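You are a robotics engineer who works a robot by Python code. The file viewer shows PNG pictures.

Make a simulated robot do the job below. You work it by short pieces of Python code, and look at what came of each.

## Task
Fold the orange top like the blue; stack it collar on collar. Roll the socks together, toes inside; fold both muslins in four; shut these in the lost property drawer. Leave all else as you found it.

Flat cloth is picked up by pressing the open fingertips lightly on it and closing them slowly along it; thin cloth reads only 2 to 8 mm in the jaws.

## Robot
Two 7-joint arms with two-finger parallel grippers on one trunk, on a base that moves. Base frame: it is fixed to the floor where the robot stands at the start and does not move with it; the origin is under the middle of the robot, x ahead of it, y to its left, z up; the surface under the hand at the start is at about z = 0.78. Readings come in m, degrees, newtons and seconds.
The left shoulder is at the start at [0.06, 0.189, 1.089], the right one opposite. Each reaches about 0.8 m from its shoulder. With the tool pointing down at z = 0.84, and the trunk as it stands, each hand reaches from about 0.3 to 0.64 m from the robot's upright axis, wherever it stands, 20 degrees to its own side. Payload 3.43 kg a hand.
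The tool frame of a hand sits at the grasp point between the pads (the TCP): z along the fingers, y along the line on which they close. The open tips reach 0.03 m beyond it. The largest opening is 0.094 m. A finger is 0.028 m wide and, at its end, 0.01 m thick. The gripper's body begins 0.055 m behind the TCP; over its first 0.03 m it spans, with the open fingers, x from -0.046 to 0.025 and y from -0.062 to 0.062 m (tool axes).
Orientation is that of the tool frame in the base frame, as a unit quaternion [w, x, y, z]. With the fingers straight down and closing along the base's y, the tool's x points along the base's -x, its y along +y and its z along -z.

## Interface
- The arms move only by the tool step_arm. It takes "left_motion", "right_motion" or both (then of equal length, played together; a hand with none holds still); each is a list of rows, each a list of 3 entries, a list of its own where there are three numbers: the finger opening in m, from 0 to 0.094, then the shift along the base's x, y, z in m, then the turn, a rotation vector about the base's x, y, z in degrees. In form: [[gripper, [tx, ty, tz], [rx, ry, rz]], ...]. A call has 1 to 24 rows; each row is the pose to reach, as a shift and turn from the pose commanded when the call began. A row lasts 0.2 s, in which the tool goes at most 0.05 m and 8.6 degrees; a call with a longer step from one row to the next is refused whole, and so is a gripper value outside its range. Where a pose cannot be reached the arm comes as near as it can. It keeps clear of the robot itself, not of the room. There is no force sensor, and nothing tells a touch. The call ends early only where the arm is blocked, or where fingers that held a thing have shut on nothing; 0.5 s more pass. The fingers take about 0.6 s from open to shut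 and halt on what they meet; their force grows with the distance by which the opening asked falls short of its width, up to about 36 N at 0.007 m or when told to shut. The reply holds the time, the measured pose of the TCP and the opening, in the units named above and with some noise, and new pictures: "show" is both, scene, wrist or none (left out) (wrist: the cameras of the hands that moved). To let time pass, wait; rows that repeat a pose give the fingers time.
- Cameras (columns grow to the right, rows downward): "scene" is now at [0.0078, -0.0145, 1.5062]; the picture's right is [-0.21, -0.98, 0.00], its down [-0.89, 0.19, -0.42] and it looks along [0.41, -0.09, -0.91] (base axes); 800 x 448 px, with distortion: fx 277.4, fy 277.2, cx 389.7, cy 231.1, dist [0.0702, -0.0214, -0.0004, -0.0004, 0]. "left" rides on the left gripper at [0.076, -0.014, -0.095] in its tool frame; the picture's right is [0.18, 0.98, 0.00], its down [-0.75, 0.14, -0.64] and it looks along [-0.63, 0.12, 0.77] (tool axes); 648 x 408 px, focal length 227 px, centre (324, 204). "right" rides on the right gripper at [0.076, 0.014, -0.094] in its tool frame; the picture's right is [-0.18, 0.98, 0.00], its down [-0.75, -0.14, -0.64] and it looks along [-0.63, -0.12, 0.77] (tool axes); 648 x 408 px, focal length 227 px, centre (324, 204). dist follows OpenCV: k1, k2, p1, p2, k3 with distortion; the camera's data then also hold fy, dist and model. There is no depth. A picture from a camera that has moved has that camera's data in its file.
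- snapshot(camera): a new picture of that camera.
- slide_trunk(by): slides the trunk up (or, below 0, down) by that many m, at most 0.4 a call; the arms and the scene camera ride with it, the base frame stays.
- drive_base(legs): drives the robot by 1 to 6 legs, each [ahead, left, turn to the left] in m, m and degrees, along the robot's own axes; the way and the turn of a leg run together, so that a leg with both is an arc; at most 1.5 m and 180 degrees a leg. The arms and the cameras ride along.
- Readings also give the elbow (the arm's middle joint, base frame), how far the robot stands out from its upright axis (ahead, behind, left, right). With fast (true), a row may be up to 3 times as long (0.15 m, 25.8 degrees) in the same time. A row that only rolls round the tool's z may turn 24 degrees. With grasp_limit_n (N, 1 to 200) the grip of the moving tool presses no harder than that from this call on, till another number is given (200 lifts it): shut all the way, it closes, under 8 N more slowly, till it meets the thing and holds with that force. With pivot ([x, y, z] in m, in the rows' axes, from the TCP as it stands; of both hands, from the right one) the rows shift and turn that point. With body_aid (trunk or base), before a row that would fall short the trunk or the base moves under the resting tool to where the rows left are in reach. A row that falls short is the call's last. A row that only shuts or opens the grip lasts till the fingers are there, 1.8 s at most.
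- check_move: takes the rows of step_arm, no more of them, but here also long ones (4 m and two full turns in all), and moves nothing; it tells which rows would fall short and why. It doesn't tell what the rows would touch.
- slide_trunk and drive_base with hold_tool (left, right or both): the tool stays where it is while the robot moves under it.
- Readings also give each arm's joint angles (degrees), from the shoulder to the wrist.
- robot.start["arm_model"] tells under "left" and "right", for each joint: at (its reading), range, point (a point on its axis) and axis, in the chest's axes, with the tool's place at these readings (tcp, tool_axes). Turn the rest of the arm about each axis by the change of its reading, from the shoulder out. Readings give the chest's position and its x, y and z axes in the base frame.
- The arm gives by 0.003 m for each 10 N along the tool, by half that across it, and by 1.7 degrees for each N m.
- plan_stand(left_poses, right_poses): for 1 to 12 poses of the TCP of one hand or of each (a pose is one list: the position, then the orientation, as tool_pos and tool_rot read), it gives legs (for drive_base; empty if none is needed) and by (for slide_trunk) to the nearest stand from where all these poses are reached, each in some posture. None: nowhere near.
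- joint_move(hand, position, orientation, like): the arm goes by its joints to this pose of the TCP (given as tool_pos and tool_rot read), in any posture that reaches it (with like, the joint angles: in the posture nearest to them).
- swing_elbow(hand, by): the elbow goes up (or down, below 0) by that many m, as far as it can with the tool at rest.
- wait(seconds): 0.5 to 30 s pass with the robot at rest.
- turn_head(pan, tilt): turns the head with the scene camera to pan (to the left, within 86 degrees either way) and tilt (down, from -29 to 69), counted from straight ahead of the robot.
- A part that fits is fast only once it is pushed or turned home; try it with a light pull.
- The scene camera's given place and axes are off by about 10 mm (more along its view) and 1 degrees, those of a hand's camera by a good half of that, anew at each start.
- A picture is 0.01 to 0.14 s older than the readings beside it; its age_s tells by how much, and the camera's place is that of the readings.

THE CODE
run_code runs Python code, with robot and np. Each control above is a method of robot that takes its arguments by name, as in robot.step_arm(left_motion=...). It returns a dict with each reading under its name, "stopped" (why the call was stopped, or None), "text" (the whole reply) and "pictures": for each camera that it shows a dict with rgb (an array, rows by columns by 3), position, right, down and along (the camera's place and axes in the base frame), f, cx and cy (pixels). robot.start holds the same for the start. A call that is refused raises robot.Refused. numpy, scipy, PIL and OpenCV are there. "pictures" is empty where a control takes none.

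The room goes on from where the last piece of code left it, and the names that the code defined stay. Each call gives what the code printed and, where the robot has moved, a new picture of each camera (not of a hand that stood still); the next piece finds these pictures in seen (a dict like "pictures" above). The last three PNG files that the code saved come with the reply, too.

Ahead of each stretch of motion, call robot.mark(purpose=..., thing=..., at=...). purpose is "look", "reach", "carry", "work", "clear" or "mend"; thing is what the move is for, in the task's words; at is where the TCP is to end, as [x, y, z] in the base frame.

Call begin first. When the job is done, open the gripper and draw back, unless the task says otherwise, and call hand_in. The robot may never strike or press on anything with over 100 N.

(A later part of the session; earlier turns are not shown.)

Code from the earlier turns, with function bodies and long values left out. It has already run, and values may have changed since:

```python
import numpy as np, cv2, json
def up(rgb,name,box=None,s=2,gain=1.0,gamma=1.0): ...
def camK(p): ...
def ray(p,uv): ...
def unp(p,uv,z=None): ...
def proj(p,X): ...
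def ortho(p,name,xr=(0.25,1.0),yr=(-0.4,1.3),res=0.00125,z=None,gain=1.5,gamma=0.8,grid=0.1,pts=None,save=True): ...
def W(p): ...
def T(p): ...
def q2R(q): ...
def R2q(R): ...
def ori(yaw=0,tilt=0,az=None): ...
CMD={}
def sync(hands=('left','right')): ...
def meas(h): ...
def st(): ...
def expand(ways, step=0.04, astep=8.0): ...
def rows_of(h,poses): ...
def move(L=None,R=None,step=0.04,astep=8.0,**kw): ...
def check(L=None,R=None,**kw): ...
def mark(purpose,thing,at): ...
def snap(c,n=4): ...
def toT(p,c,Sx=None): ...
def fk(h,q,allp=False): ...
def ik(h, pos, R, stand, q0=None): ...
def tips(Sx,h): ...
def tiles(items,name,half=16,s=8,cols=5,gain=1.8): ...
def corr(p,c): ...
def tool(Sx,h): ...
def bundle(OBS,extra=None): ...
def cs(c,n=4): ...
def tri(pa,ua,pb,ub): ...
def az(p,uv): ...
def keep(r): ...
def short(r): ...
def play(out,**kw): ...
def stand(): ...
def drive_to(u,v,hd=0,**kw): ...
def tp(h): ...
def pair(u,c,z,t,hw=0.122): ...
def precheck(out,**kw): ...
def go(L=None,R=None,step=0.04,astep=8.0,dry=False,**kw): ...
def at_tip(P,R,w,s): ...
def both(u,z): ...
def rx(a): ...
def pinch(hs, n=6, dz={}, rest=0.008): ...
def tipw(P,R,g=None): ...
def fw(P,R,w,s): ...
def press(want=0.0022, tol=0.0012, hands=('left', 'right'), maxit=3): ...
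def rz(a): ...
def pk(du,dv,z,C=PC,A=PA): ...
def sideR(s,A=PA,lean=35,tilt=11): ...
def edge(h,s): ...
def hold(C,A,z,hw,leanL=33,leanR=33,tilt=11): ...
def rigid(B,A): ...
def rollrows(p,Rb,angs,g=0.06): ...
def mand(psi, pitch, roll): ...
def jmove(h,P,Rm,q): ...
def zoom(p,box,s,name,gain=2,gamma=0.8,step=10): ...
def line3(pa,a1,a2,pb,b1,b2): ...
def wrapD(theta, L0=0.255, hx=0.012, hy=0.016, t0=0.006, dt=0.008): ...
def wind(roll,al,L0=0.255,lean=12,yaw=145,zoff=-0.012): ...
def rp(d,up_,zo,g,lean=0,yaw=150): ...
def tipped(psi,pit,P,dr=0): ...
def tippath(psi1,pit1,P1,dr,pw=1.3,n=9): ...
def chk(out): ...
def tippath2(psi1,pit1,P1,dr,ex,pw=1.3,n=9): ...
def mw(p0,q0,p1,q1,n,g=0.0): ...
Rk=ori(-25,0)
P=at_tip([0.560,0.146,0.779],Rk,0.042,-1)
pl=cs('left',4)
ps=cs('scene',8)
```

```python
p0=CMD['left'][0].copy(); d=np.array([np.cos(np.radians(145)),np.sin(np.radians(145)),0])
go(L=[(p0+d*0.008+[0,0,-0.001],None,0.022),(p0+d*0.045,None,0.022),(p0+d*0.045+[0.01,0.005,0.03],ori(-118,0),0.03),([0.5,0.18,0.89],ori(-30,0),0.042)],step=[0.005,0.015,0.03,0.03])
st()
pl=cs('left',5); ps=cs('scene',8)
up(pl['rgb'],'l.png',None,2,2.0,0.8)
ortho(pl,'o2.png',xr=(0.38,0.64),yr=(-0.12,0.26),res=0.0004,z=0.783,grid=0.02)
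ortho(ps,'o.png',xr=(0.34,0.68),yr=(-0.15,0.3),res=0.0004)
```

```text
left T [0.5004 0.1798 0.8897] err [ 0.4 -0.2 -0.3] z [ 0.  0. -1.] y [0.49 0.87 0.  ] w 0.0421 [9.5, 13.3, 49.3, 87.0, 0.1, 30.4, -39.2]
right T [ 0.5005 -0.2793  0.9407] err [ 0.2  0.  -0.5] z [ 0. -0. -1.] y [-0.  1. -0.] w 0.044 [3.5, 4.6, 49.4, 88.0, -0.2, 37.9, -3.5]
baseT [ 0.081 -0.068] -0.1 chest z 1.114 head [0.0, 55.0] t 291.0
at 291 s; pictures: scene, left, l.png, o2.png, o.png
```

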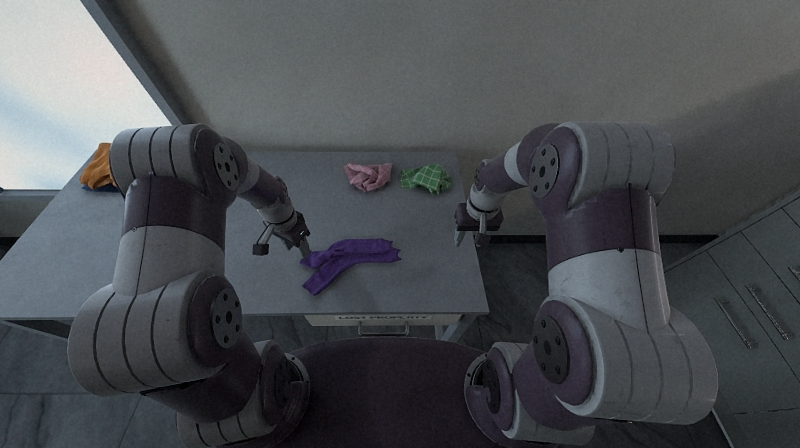

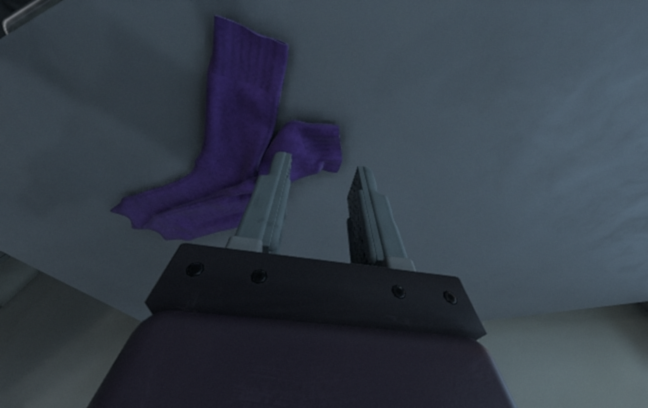

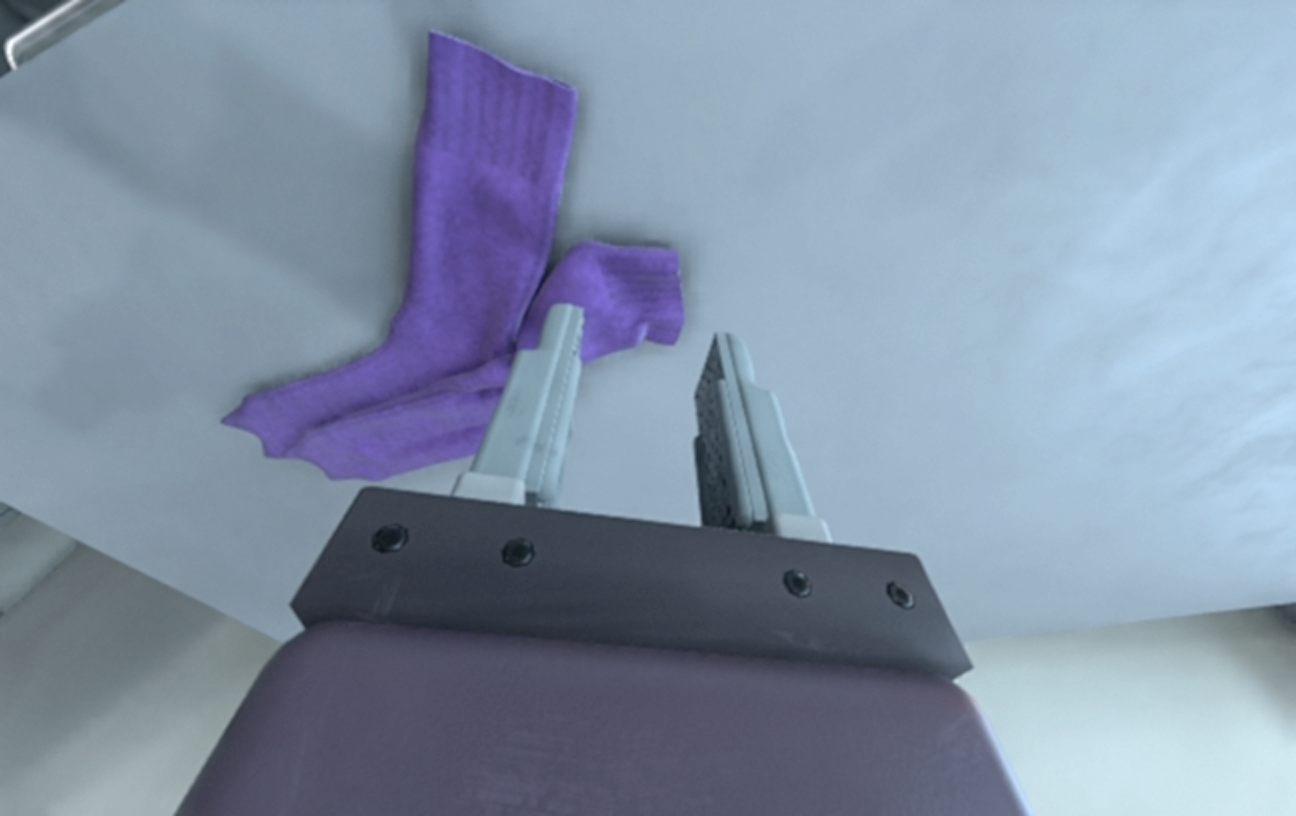

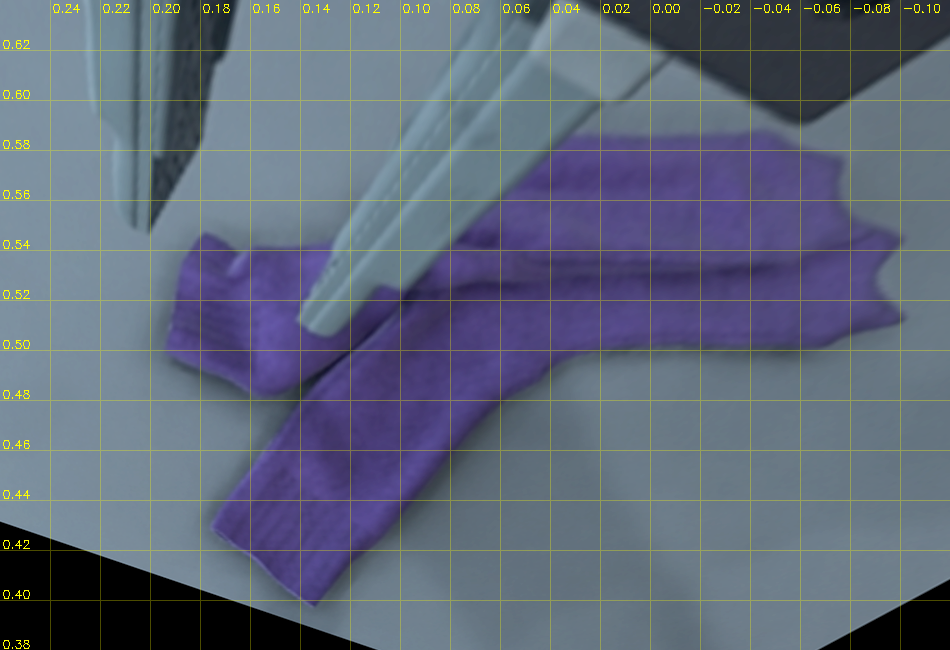

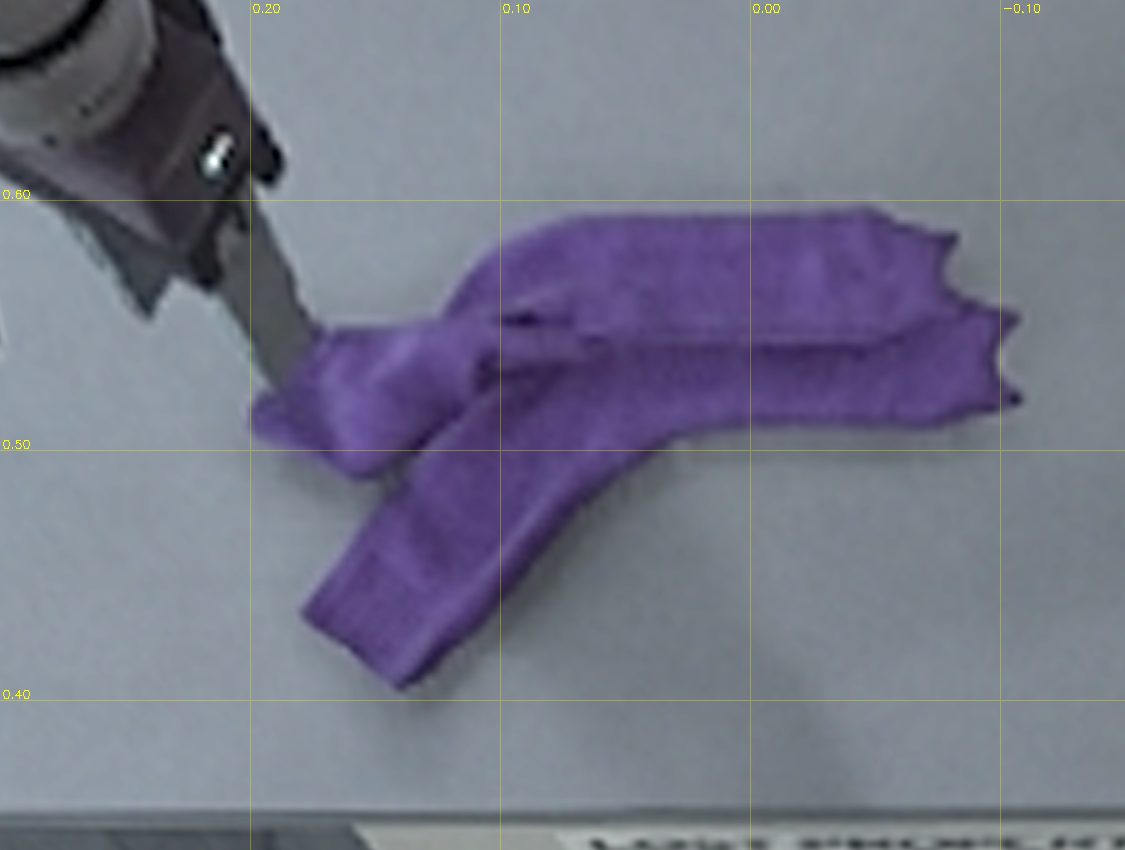

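```python
Rk=ori(-18,0); P=at_tip([0.516,0.171,0.779],Rk,0.042,-1)
mark('reach','socks',P)
go(L=[None,(P+[0,0,0.035],Rk,0.042)],R=[([0.54,-0.16,0.91],ori(0,0),0.042),([0.574,-0.075,0.865],ori(0,0),0.042)])
pr=cs('right',5); pl=cs('left',5)
ortho(pr,'o.png',xr=(0.48,0.62),yr=(-0.15,0.06),res=0.00025,z=0.783,grid=0.02)
ortho(pl,'o2.png',xr=(0.42,0.6),yr=(0.05,0.26),res=0.00025,z=0.783,grid=0.02)
```

```text
at 293 s; pictures: scene, right, left, o.png, o2.png
```

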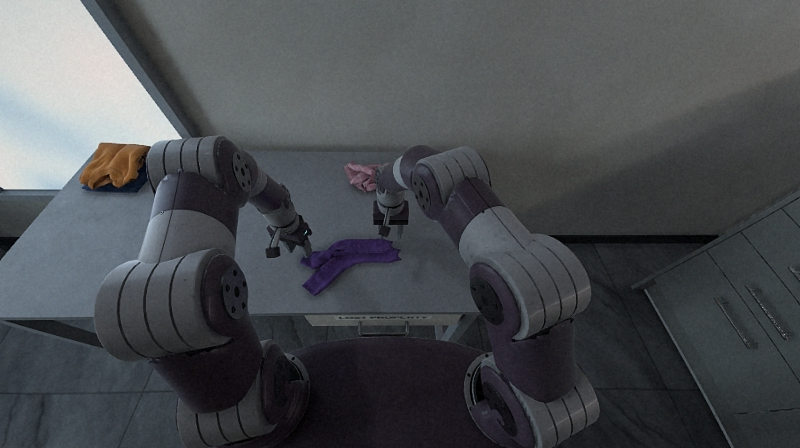

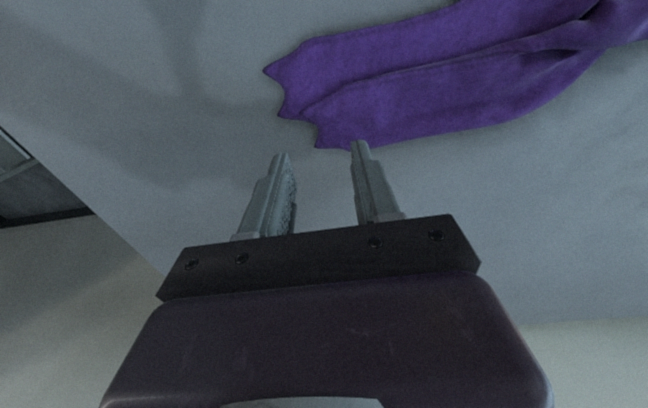

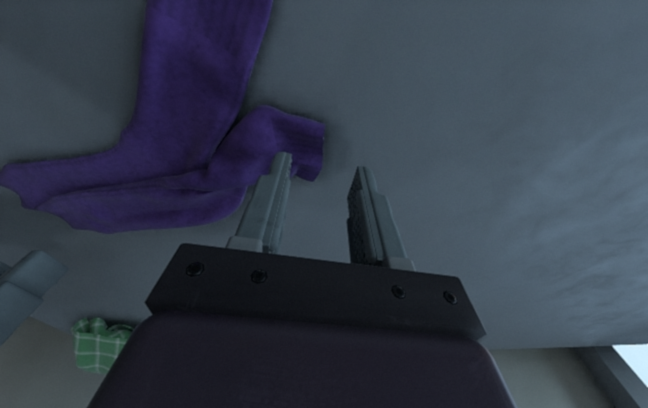

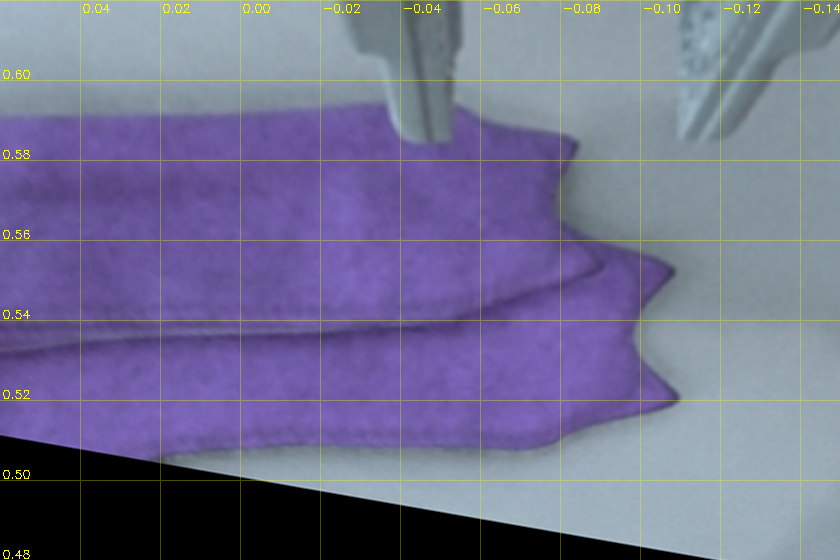

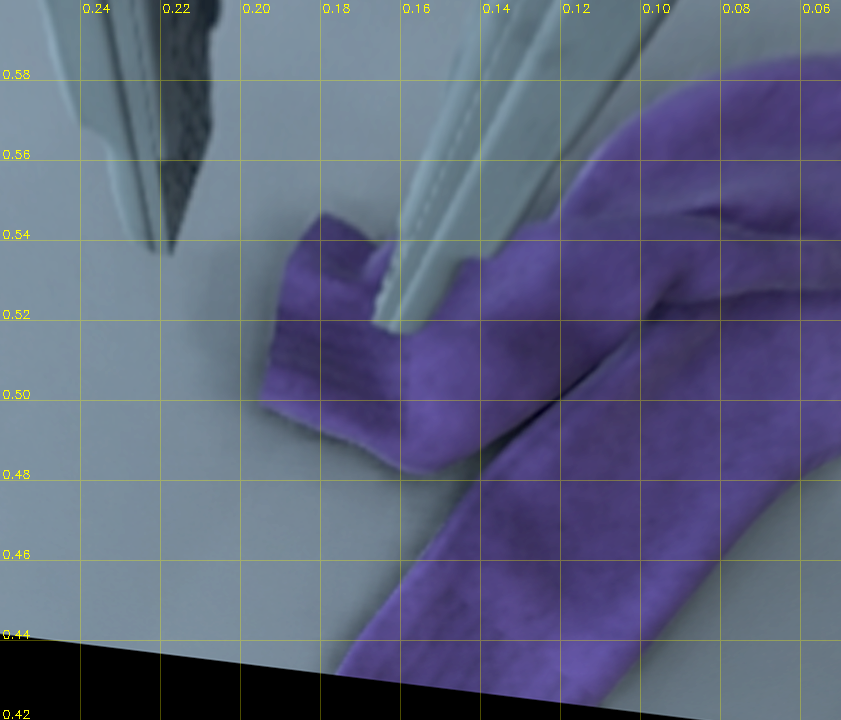

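```python
PL=at_tip([0.516,0.172,0.778],Rk,0.042,-1); PR=at_tip([0.580,-0.060,0.7825],ori(0,0),0.042,1)
go(L=[(PL+[0,0,0.012],),(PL,)],R=[(PR+[0,0,0.012],),(PR,)],step=[0.025,0.012])
press()
pinch({'left':-1,'right':1},n=4); st()
r0=CMD['right'][0].copy(); l0=CMD['left'][0].copy()
mark('work','socks',[0.431,0.142,0.822])
go(L=[(l0+[-0.005,-0.012,0.065],ori(-40,0)),([0.475,0.135,0.885],ori(-90,0)),([0.445,0.13,0.865],ori(-122,0)),([0.430,0.140,0.823],ori(-125,0))],
   R=[(r0+[-0.002,0,0.02],),(r0+[-0.02,-0.018,0.04],),(r0+[-0.031,-0.026,0.03],),(r0+[-0.031,-0.024,0.006],)],step=0.02)
st()
pl=cs('left',4); ps=cs('scene',8); pr=cs('right',4)
up(pl['rgb'],'l.png',None,2,2.0,0.8); up(pr['rgb'],'r.png',None,2,2.0,0.8)
ortho(ps,'o.png',xr=(0.34,0.68),yr=(-0.15,0.3),res=0.0004)
```

```text
press {'left': (np.float64(0.8096), np.float64(1.6)), 'right': (np.float64(0.8148), np.float64(2.3))}
left T [0.5189 0.1762 0.8098] err [1.7 0.4 1.8] z [-0. -0. -1.] y [ 0.3   0.95 -0.  ] w 0.0032 [8.5, 28.7, 50.7, 76.9, 0.2, 23.8, -26.3]
right T [ 0.5818 -0.0655  0.8151] err [ 1.8 -1.5  2.6] z [-0.  0. -1.] y [-0.01  1.    0.  ] w 0.0005 [-23.6, 46.4, 38.3, 54.9, 0.2, 40.4, 23.1]
baseT [ 0.081 -0.068] -0.1 chest z 1.114 head [0.0, 55.0] t 295.9
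left T [0.4312 0.1398 0.8226] err [ 1.2 -0.2 -0.4] z [ 0. -0. -1.] y [ 0.82 -0.57  0.  ] w 0.003 [3.8, 11.5, 60.0, 95.9, -0.4, 12.4, -128.2]
right T [ 0.5501 -0.0893  0.8173] err [ 1.1 -1.3 -1.2] z [-0.  0. -1.] y [-0.  1.  0.] w 0.0005 [-22.4, 37.5, 43.3, 65.4, 0.2, 33.7, 22.0]
baseT [ 0.081 -0.068] -0.1 chest z 1.1115 head [0.0, 55.0] t 300.4
at 300 s; pictures: scene, right, left, l.png, r.png, o.png
```

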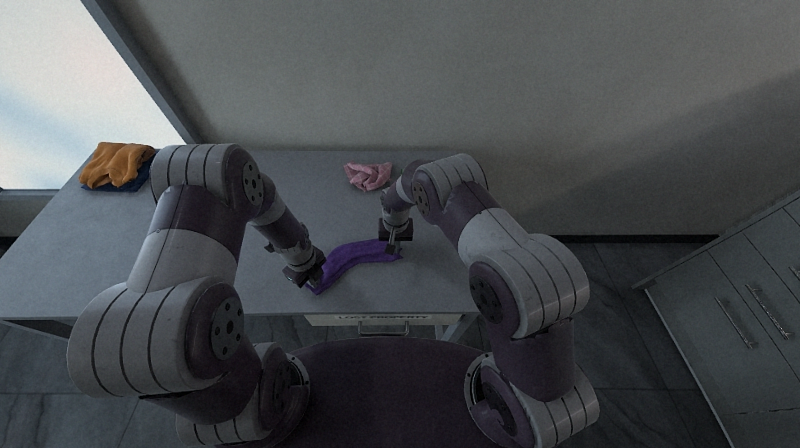

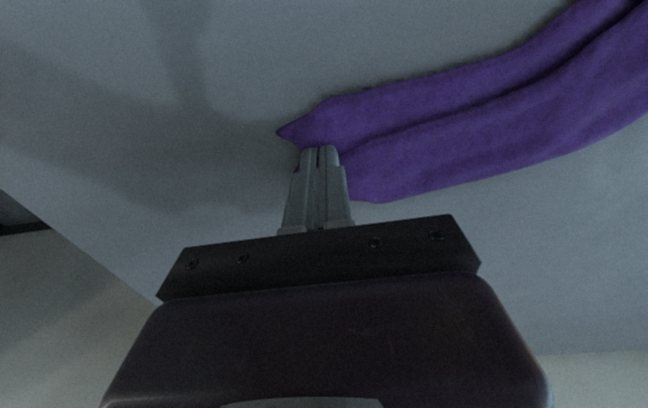

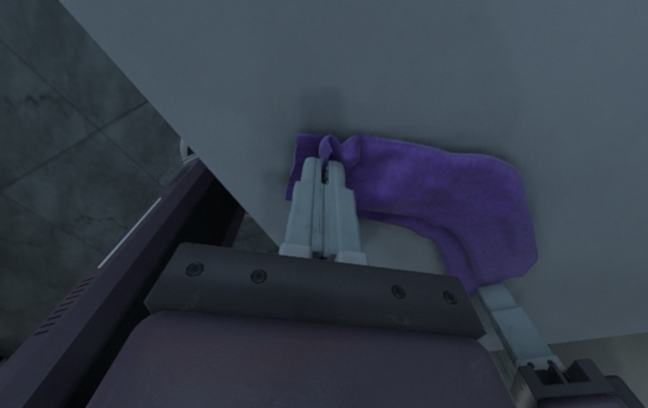

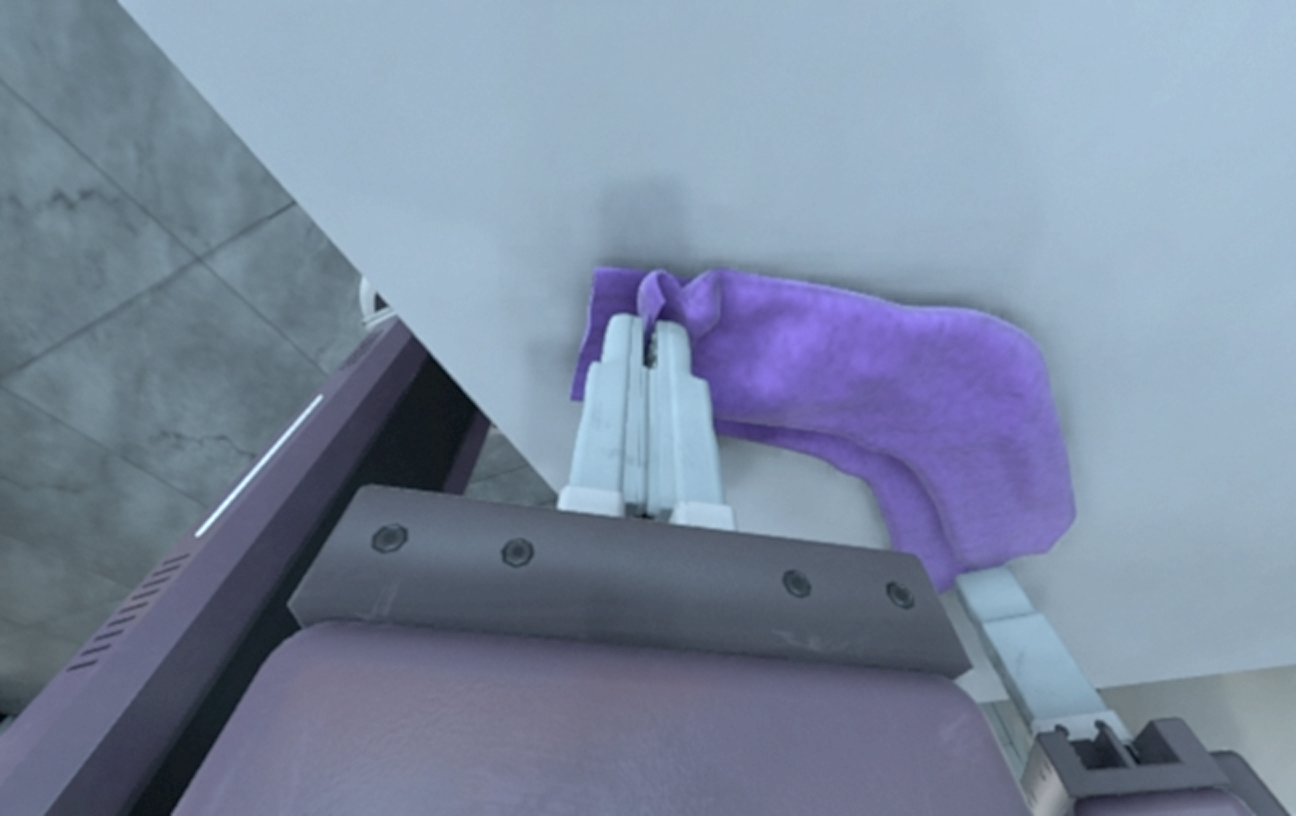

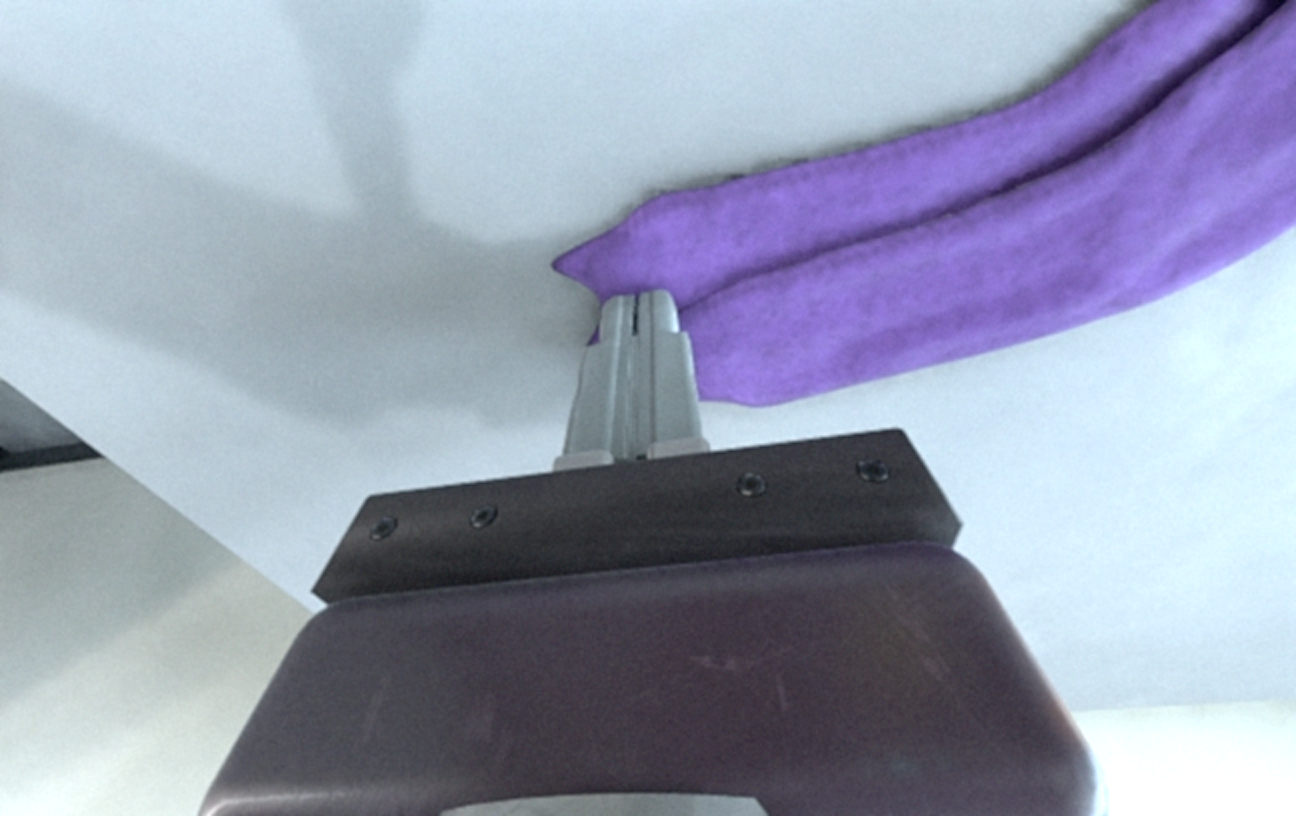

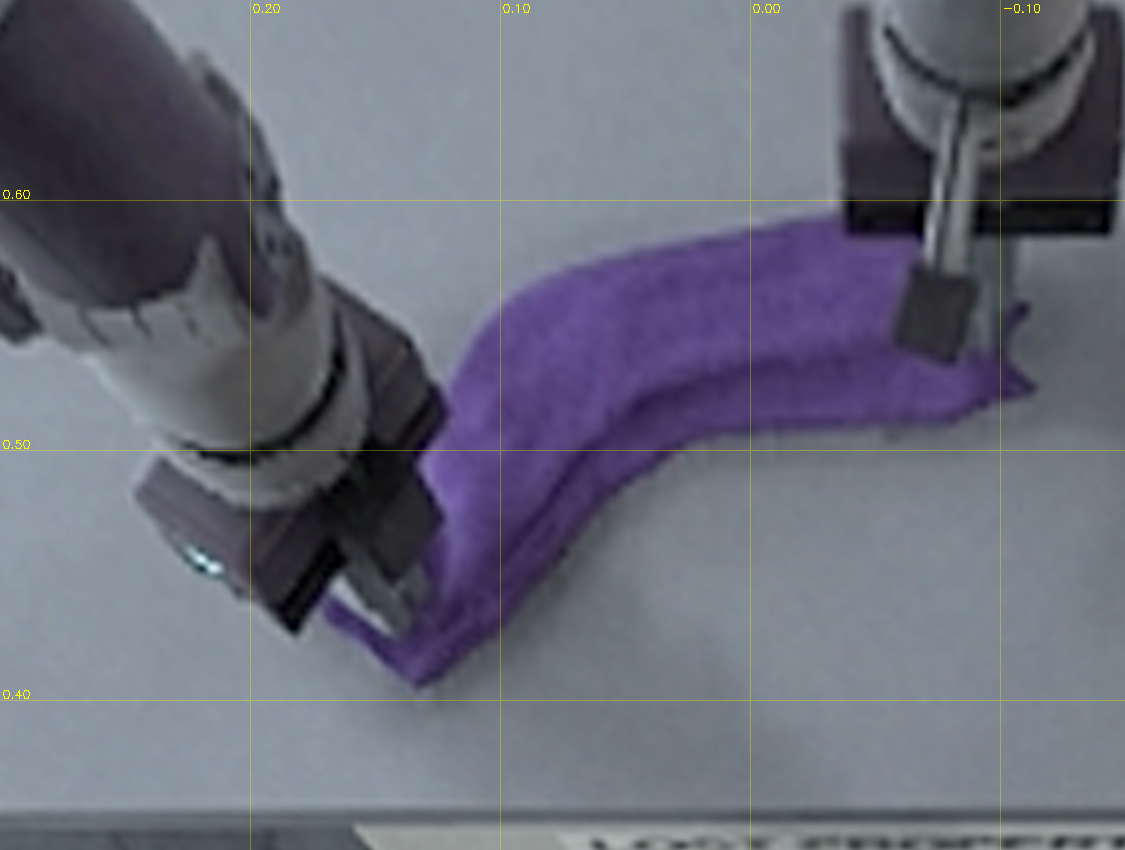

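```python
p0=CMD['left'][0].copy(); d=np.array([np.cos(np.radians(145)),np.sin(np.radians(145)),0])
PR=at_tip([0.581,-0.040,0.782],ori(0,0),0.056,1)
mark('mend',"socks' toes",PR)
go(L=[(p0+d*0.008+[0,0,-0.003],None,0.022),(p0+d*0.04+[0,0,-0.003],None,0.022),(p0+d*0.04+[0.01,0.005,0.03],ori(-118,0),0.03),([0.47,0.22,0.92],ori(-80,0),0.042)],
   R=[(CMD['right'][0]+[0,0,0.02],None,0.01),(PR+[0,0,0.025],None,0.056),(PR+[0,0,0.008],),(PR,)],step=[0.008,0.015,0.03,0.03])
press(hands=('right',),want=0.003)
pinch({'right':1},n=6); st()
pr=cs('right',4); up(pr['rgb'],'r.png',None,2,2.0,0.8)
```

```text
press {'right': (np.float64(0.8147), np.float64(2.7))}
left T [0.4699 0.2197 0.9194] err [-0.1 -0.3 -0.6] z [-0. -0. -1.] y [ 0.98  0.17 -0.  ] w 0.0421 [17.0, 6.9, 46.7, 94.2, 0.1, 32.4, -97.1]
right T [ 0.5822 -0.0453  0.8149] err [ 1.2 -1.3  2.9] z [-0. -0. -1.] y [-0.  1. -0.] w 0.0041 [-25.8, 48.6, 35.2, 54.5, 0.1, 41.8, 25.6]
baseT [ 0.081 -0.068] -0.1 chest z 1.1113 head [0.0, 55.0] t 306.1
at 306 s; pictures: scene, right, left, r.png
```

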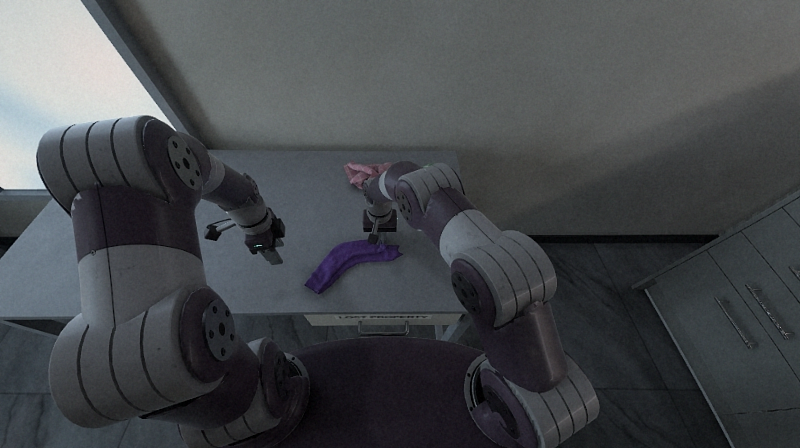

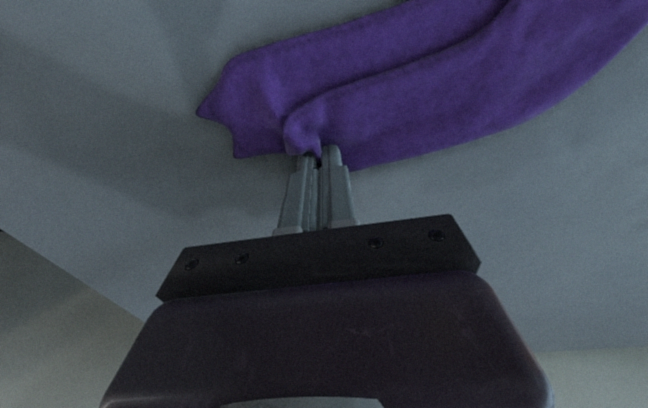

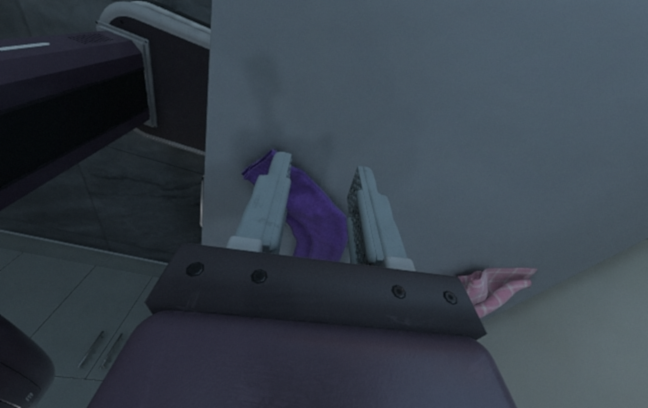

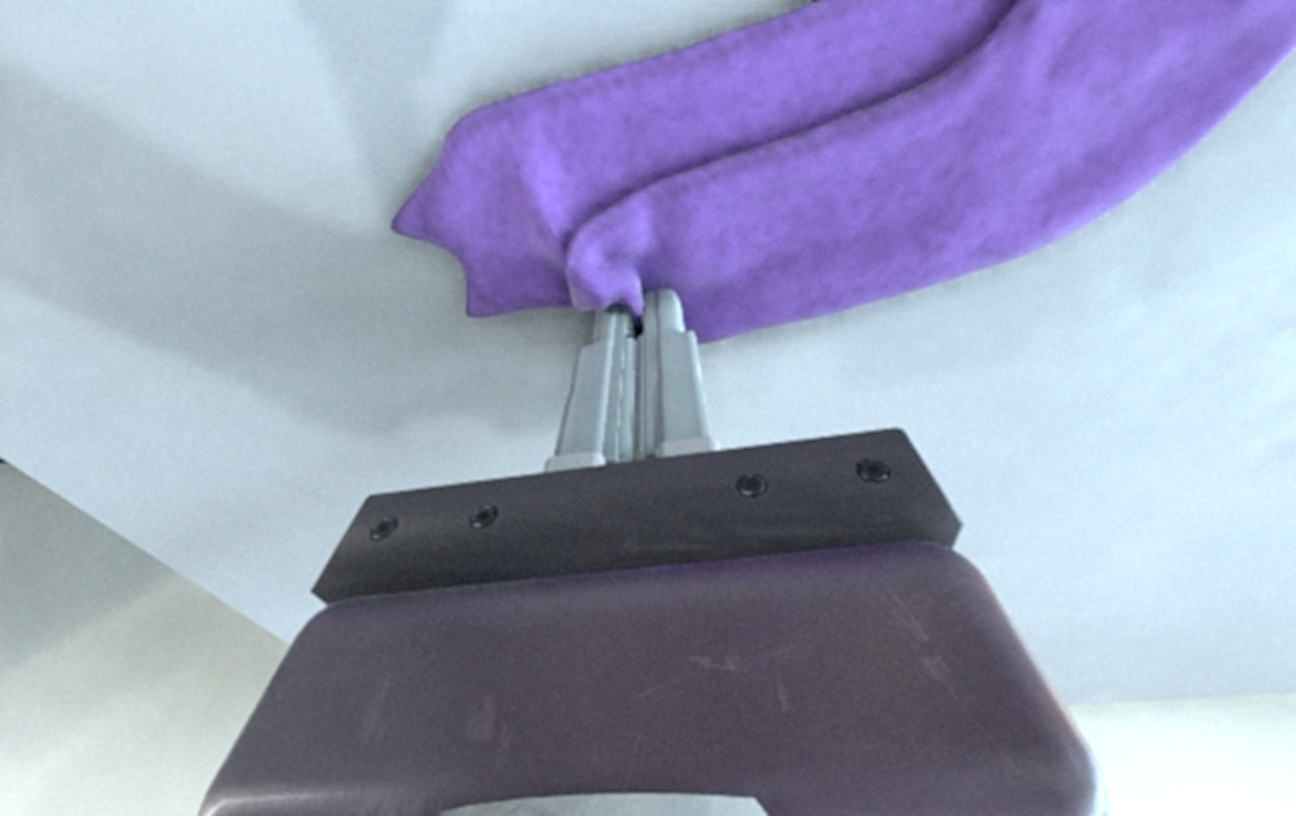

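```python
r0=CMD['right'][0].copy(); r0[2]=0.8147
p1=r0+[-0.034,-0.017,0.009]
go(R=[(r0+[-0.003,0.002,0.025],),(r0+[-0.036,-0.012,0.028],),(p1,),(p1+[0,-0.008,-0.002],None,0.022),(p1+[0,-0.05,-0.002],None,0.022),(p1+[-0.005,-0.045,0.045],None,0.05)],step=[0.015,0.02,0.012,0.005,0.015,0.03])
st()
pr=cs('right',5); ps=cs('scene',6)
up(pr['rgb'],'r.png',None,2,2.0,0.8)
ortho(pr,'o.png',xr=(0.46,0.62),yr=(-0.15,0.12),res=0.00025,z=0.783,grid=0.02)
ortho(ps,'o2.png',xr=(0.34,0.68),yr=(-0.15,0.3),res=0.0004)
```

```text
left T [0.4702 0.2199 0.9193] err [ 0.2 -0.1 -0.7] z [-0.01 -0.   -1.  ] y [ 0.98  0.17 -0.01] w 0.0421 [17.0, 6.9, 46.7, 94.2, 0.1, 32.4, -97.1]
right T [ 0.5423 -0.108   0.8684] err [ 0.3 -2.  -0.3] z [-0.  0. -1.] y [-0.  1.  0.] w 0.05 [-20.5, 27.9, 42.8, 72.9, 0.2, 36.3, 20.3]
baseT [ 0.081 -0.068] -0.1 chest z 1.1113 head [0.0, 55.0] t 309.2
at 309 s; pictures: scene, right, r.png, o.png, o2.png
```

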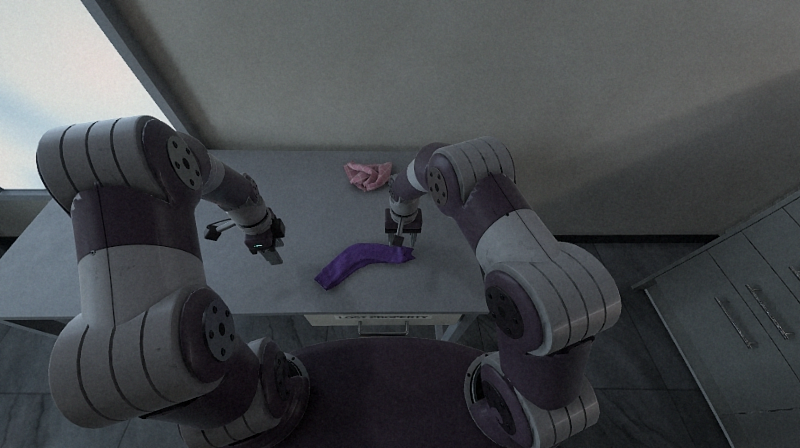

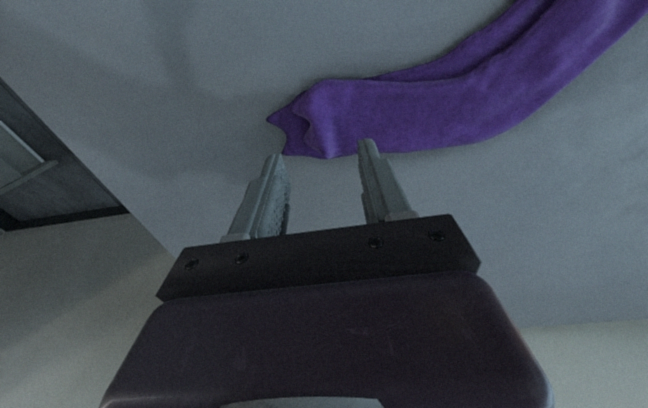

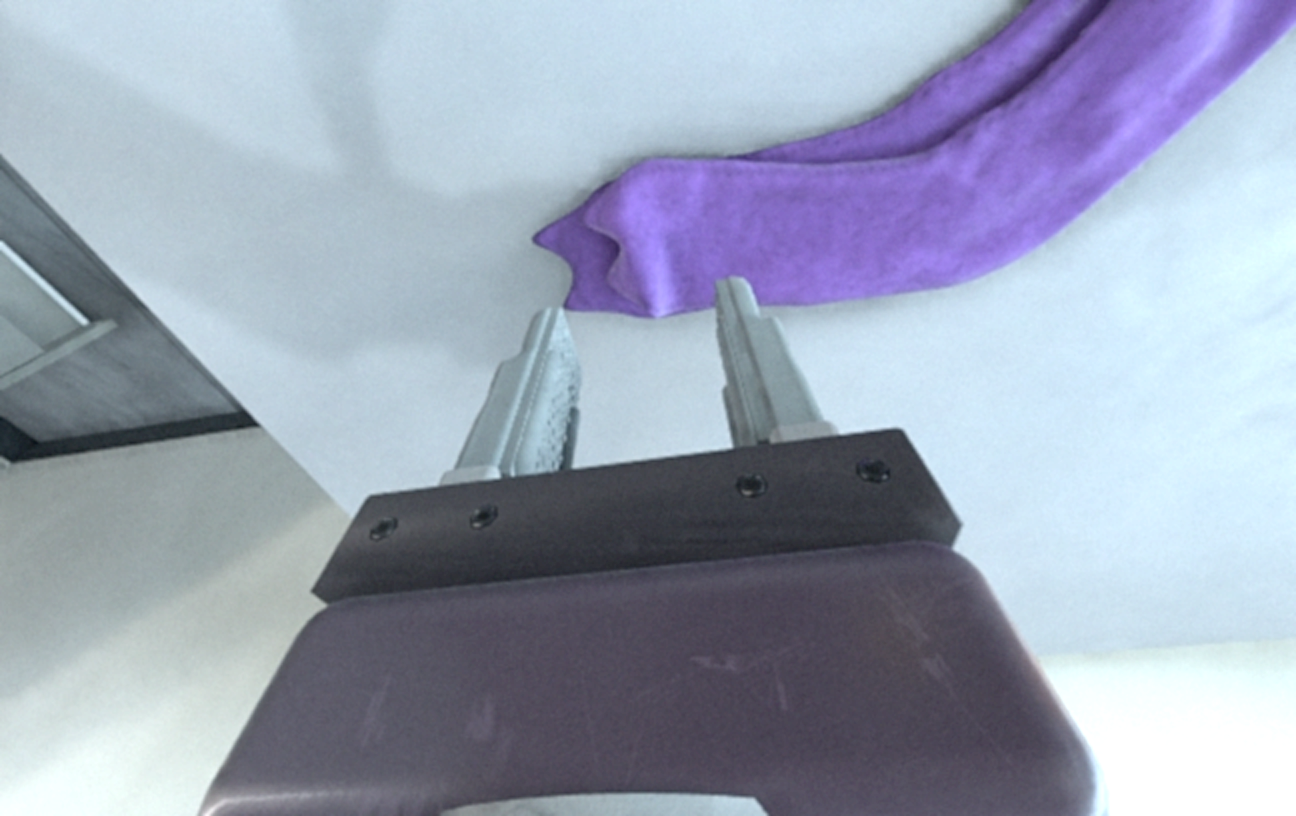

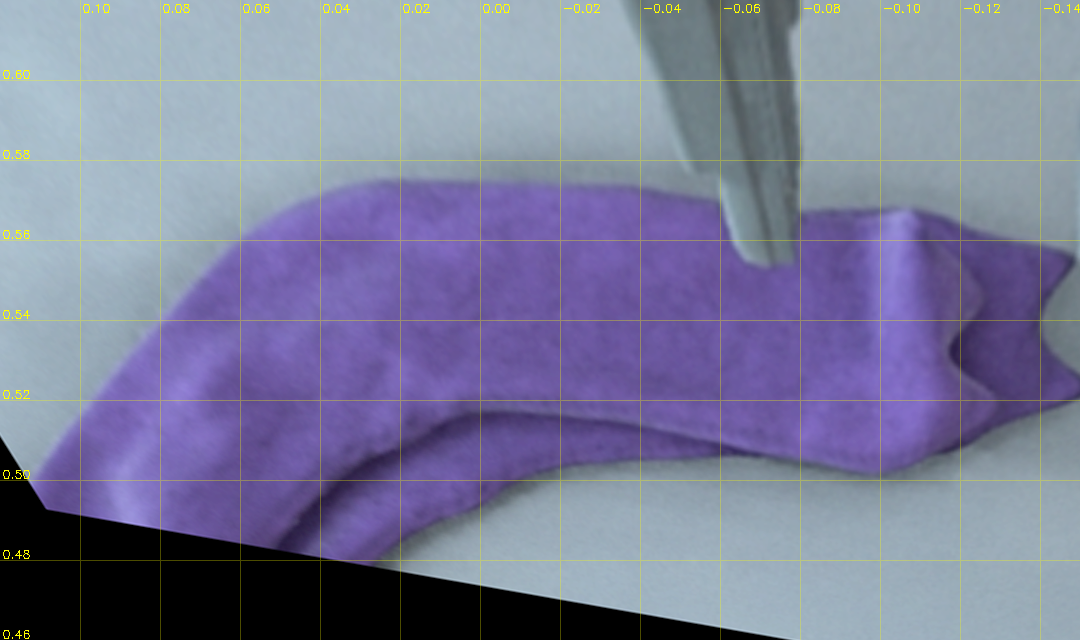

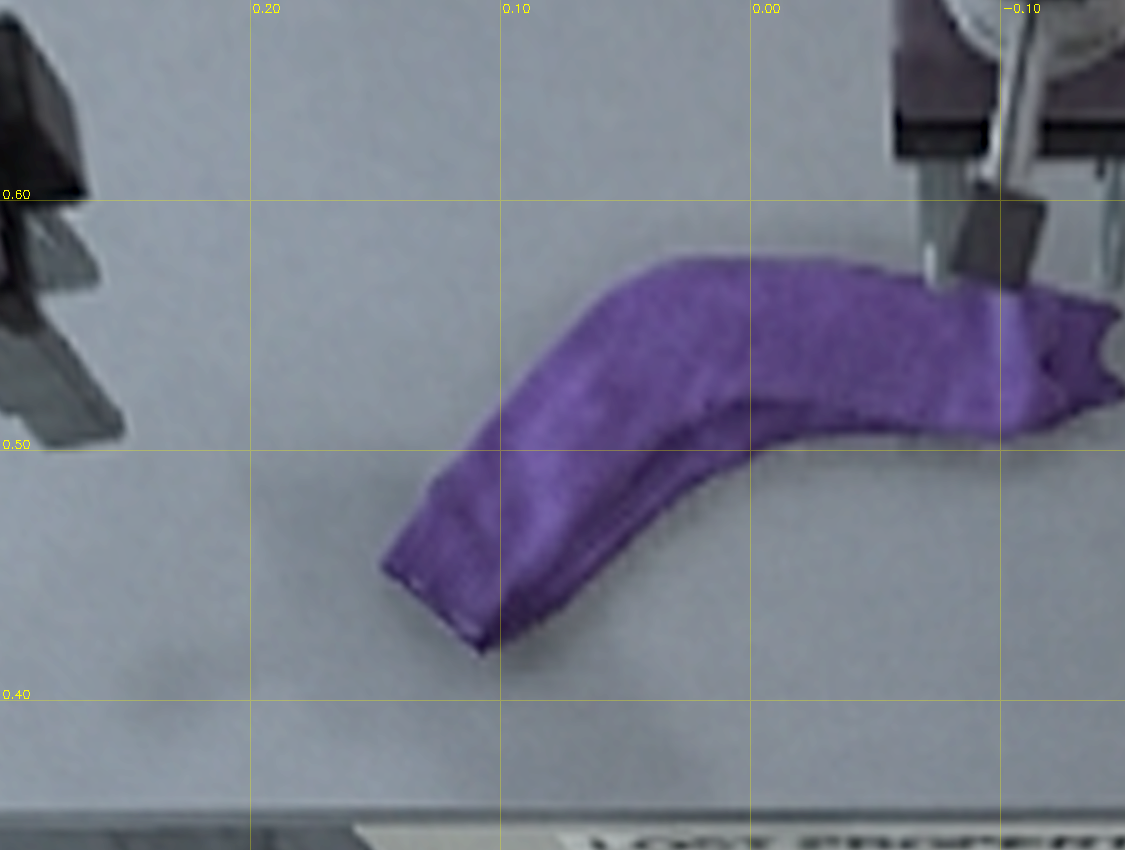

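```python
PR=at_tip([0.537,-0.107,0.783],ori(0,0),0.052,1)
mark('reach',"socks' toes",PR)
go(R=[(PR+[0,0,0.02],None,0.052),(PR,)],step=[0.025,0.01])
press(hands=('right',),want=0.0028)
pinch({'right':1},n=6); st()
r0=CMD['right'][0].copy(); r0[2]=0.8147
pr=cs('right',3); up(pr['rgb'],'r0.png',(170,40,470,260),4,2.0,0.8)
mark('work','socks',r0+[0,0.042,0.014])
go(R=[(r0+[0,0.004,0.016],),(r0+[0,0.02,0.028],),(r0+[0,0.036,0.025],),(r0+[0,0.043,0.014],)],step=0.012)
st()
pr=cs('right',3); up(pr['rgb'],'r.png',(170,40,470,260),4,2.0,0.8)
```

```text
press {'right': (np.float64(0.8157), np.float64(2.7))}
left T [0.47   0.2195 0.9194] err [-0.  -0.5 -0.6] z [-0. -0. -1.] y [ 0.98  0.17 -0.  ] w 0.0421 [16.9, 7.0, 46.7, 94.1, 0.1, 32.4, -97.1]
right T [ 0.5384 -0.1132  0.8159] err [ 1.4 -2.2  2.9] z [ 0.01  0.   -1.  ] y [-0.  1.  0.] w 0.0024 [-20.0, 34.4, 45.0, 70.3, 0.3, 29.9, 19.7]
baseT [ 0.081 -0.068] -0.1 chest z 1.1116 head [0.0, 55.0] t 312.0
left T [0.4701 0.2201 0.9193] err [ 0.1  0.1 -0.7] z [-0. -0. -1.] y [ 0.98  0.17 -0.  ] w 0.0421 [17.0, 6.8, 46.7, 94.3, 0.1, 32.4, -97.1]
right T [ 0.5372 -0.0693  0.8281] err [ 0.2 -1.3 -0.6] z [-0.  0. -1.] y [-0.  1.  0.] w 0.0024 [-25.5, 35.6, 42.4, 68.3, 0.3, 33.5, 25.2]
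baseT [ 0.081 -0.068] -0.1 chest z 1.1114 head [0.0, 55.0] t 314.1
at 314 s; pictures: scene, right, r0.png, r.png
```

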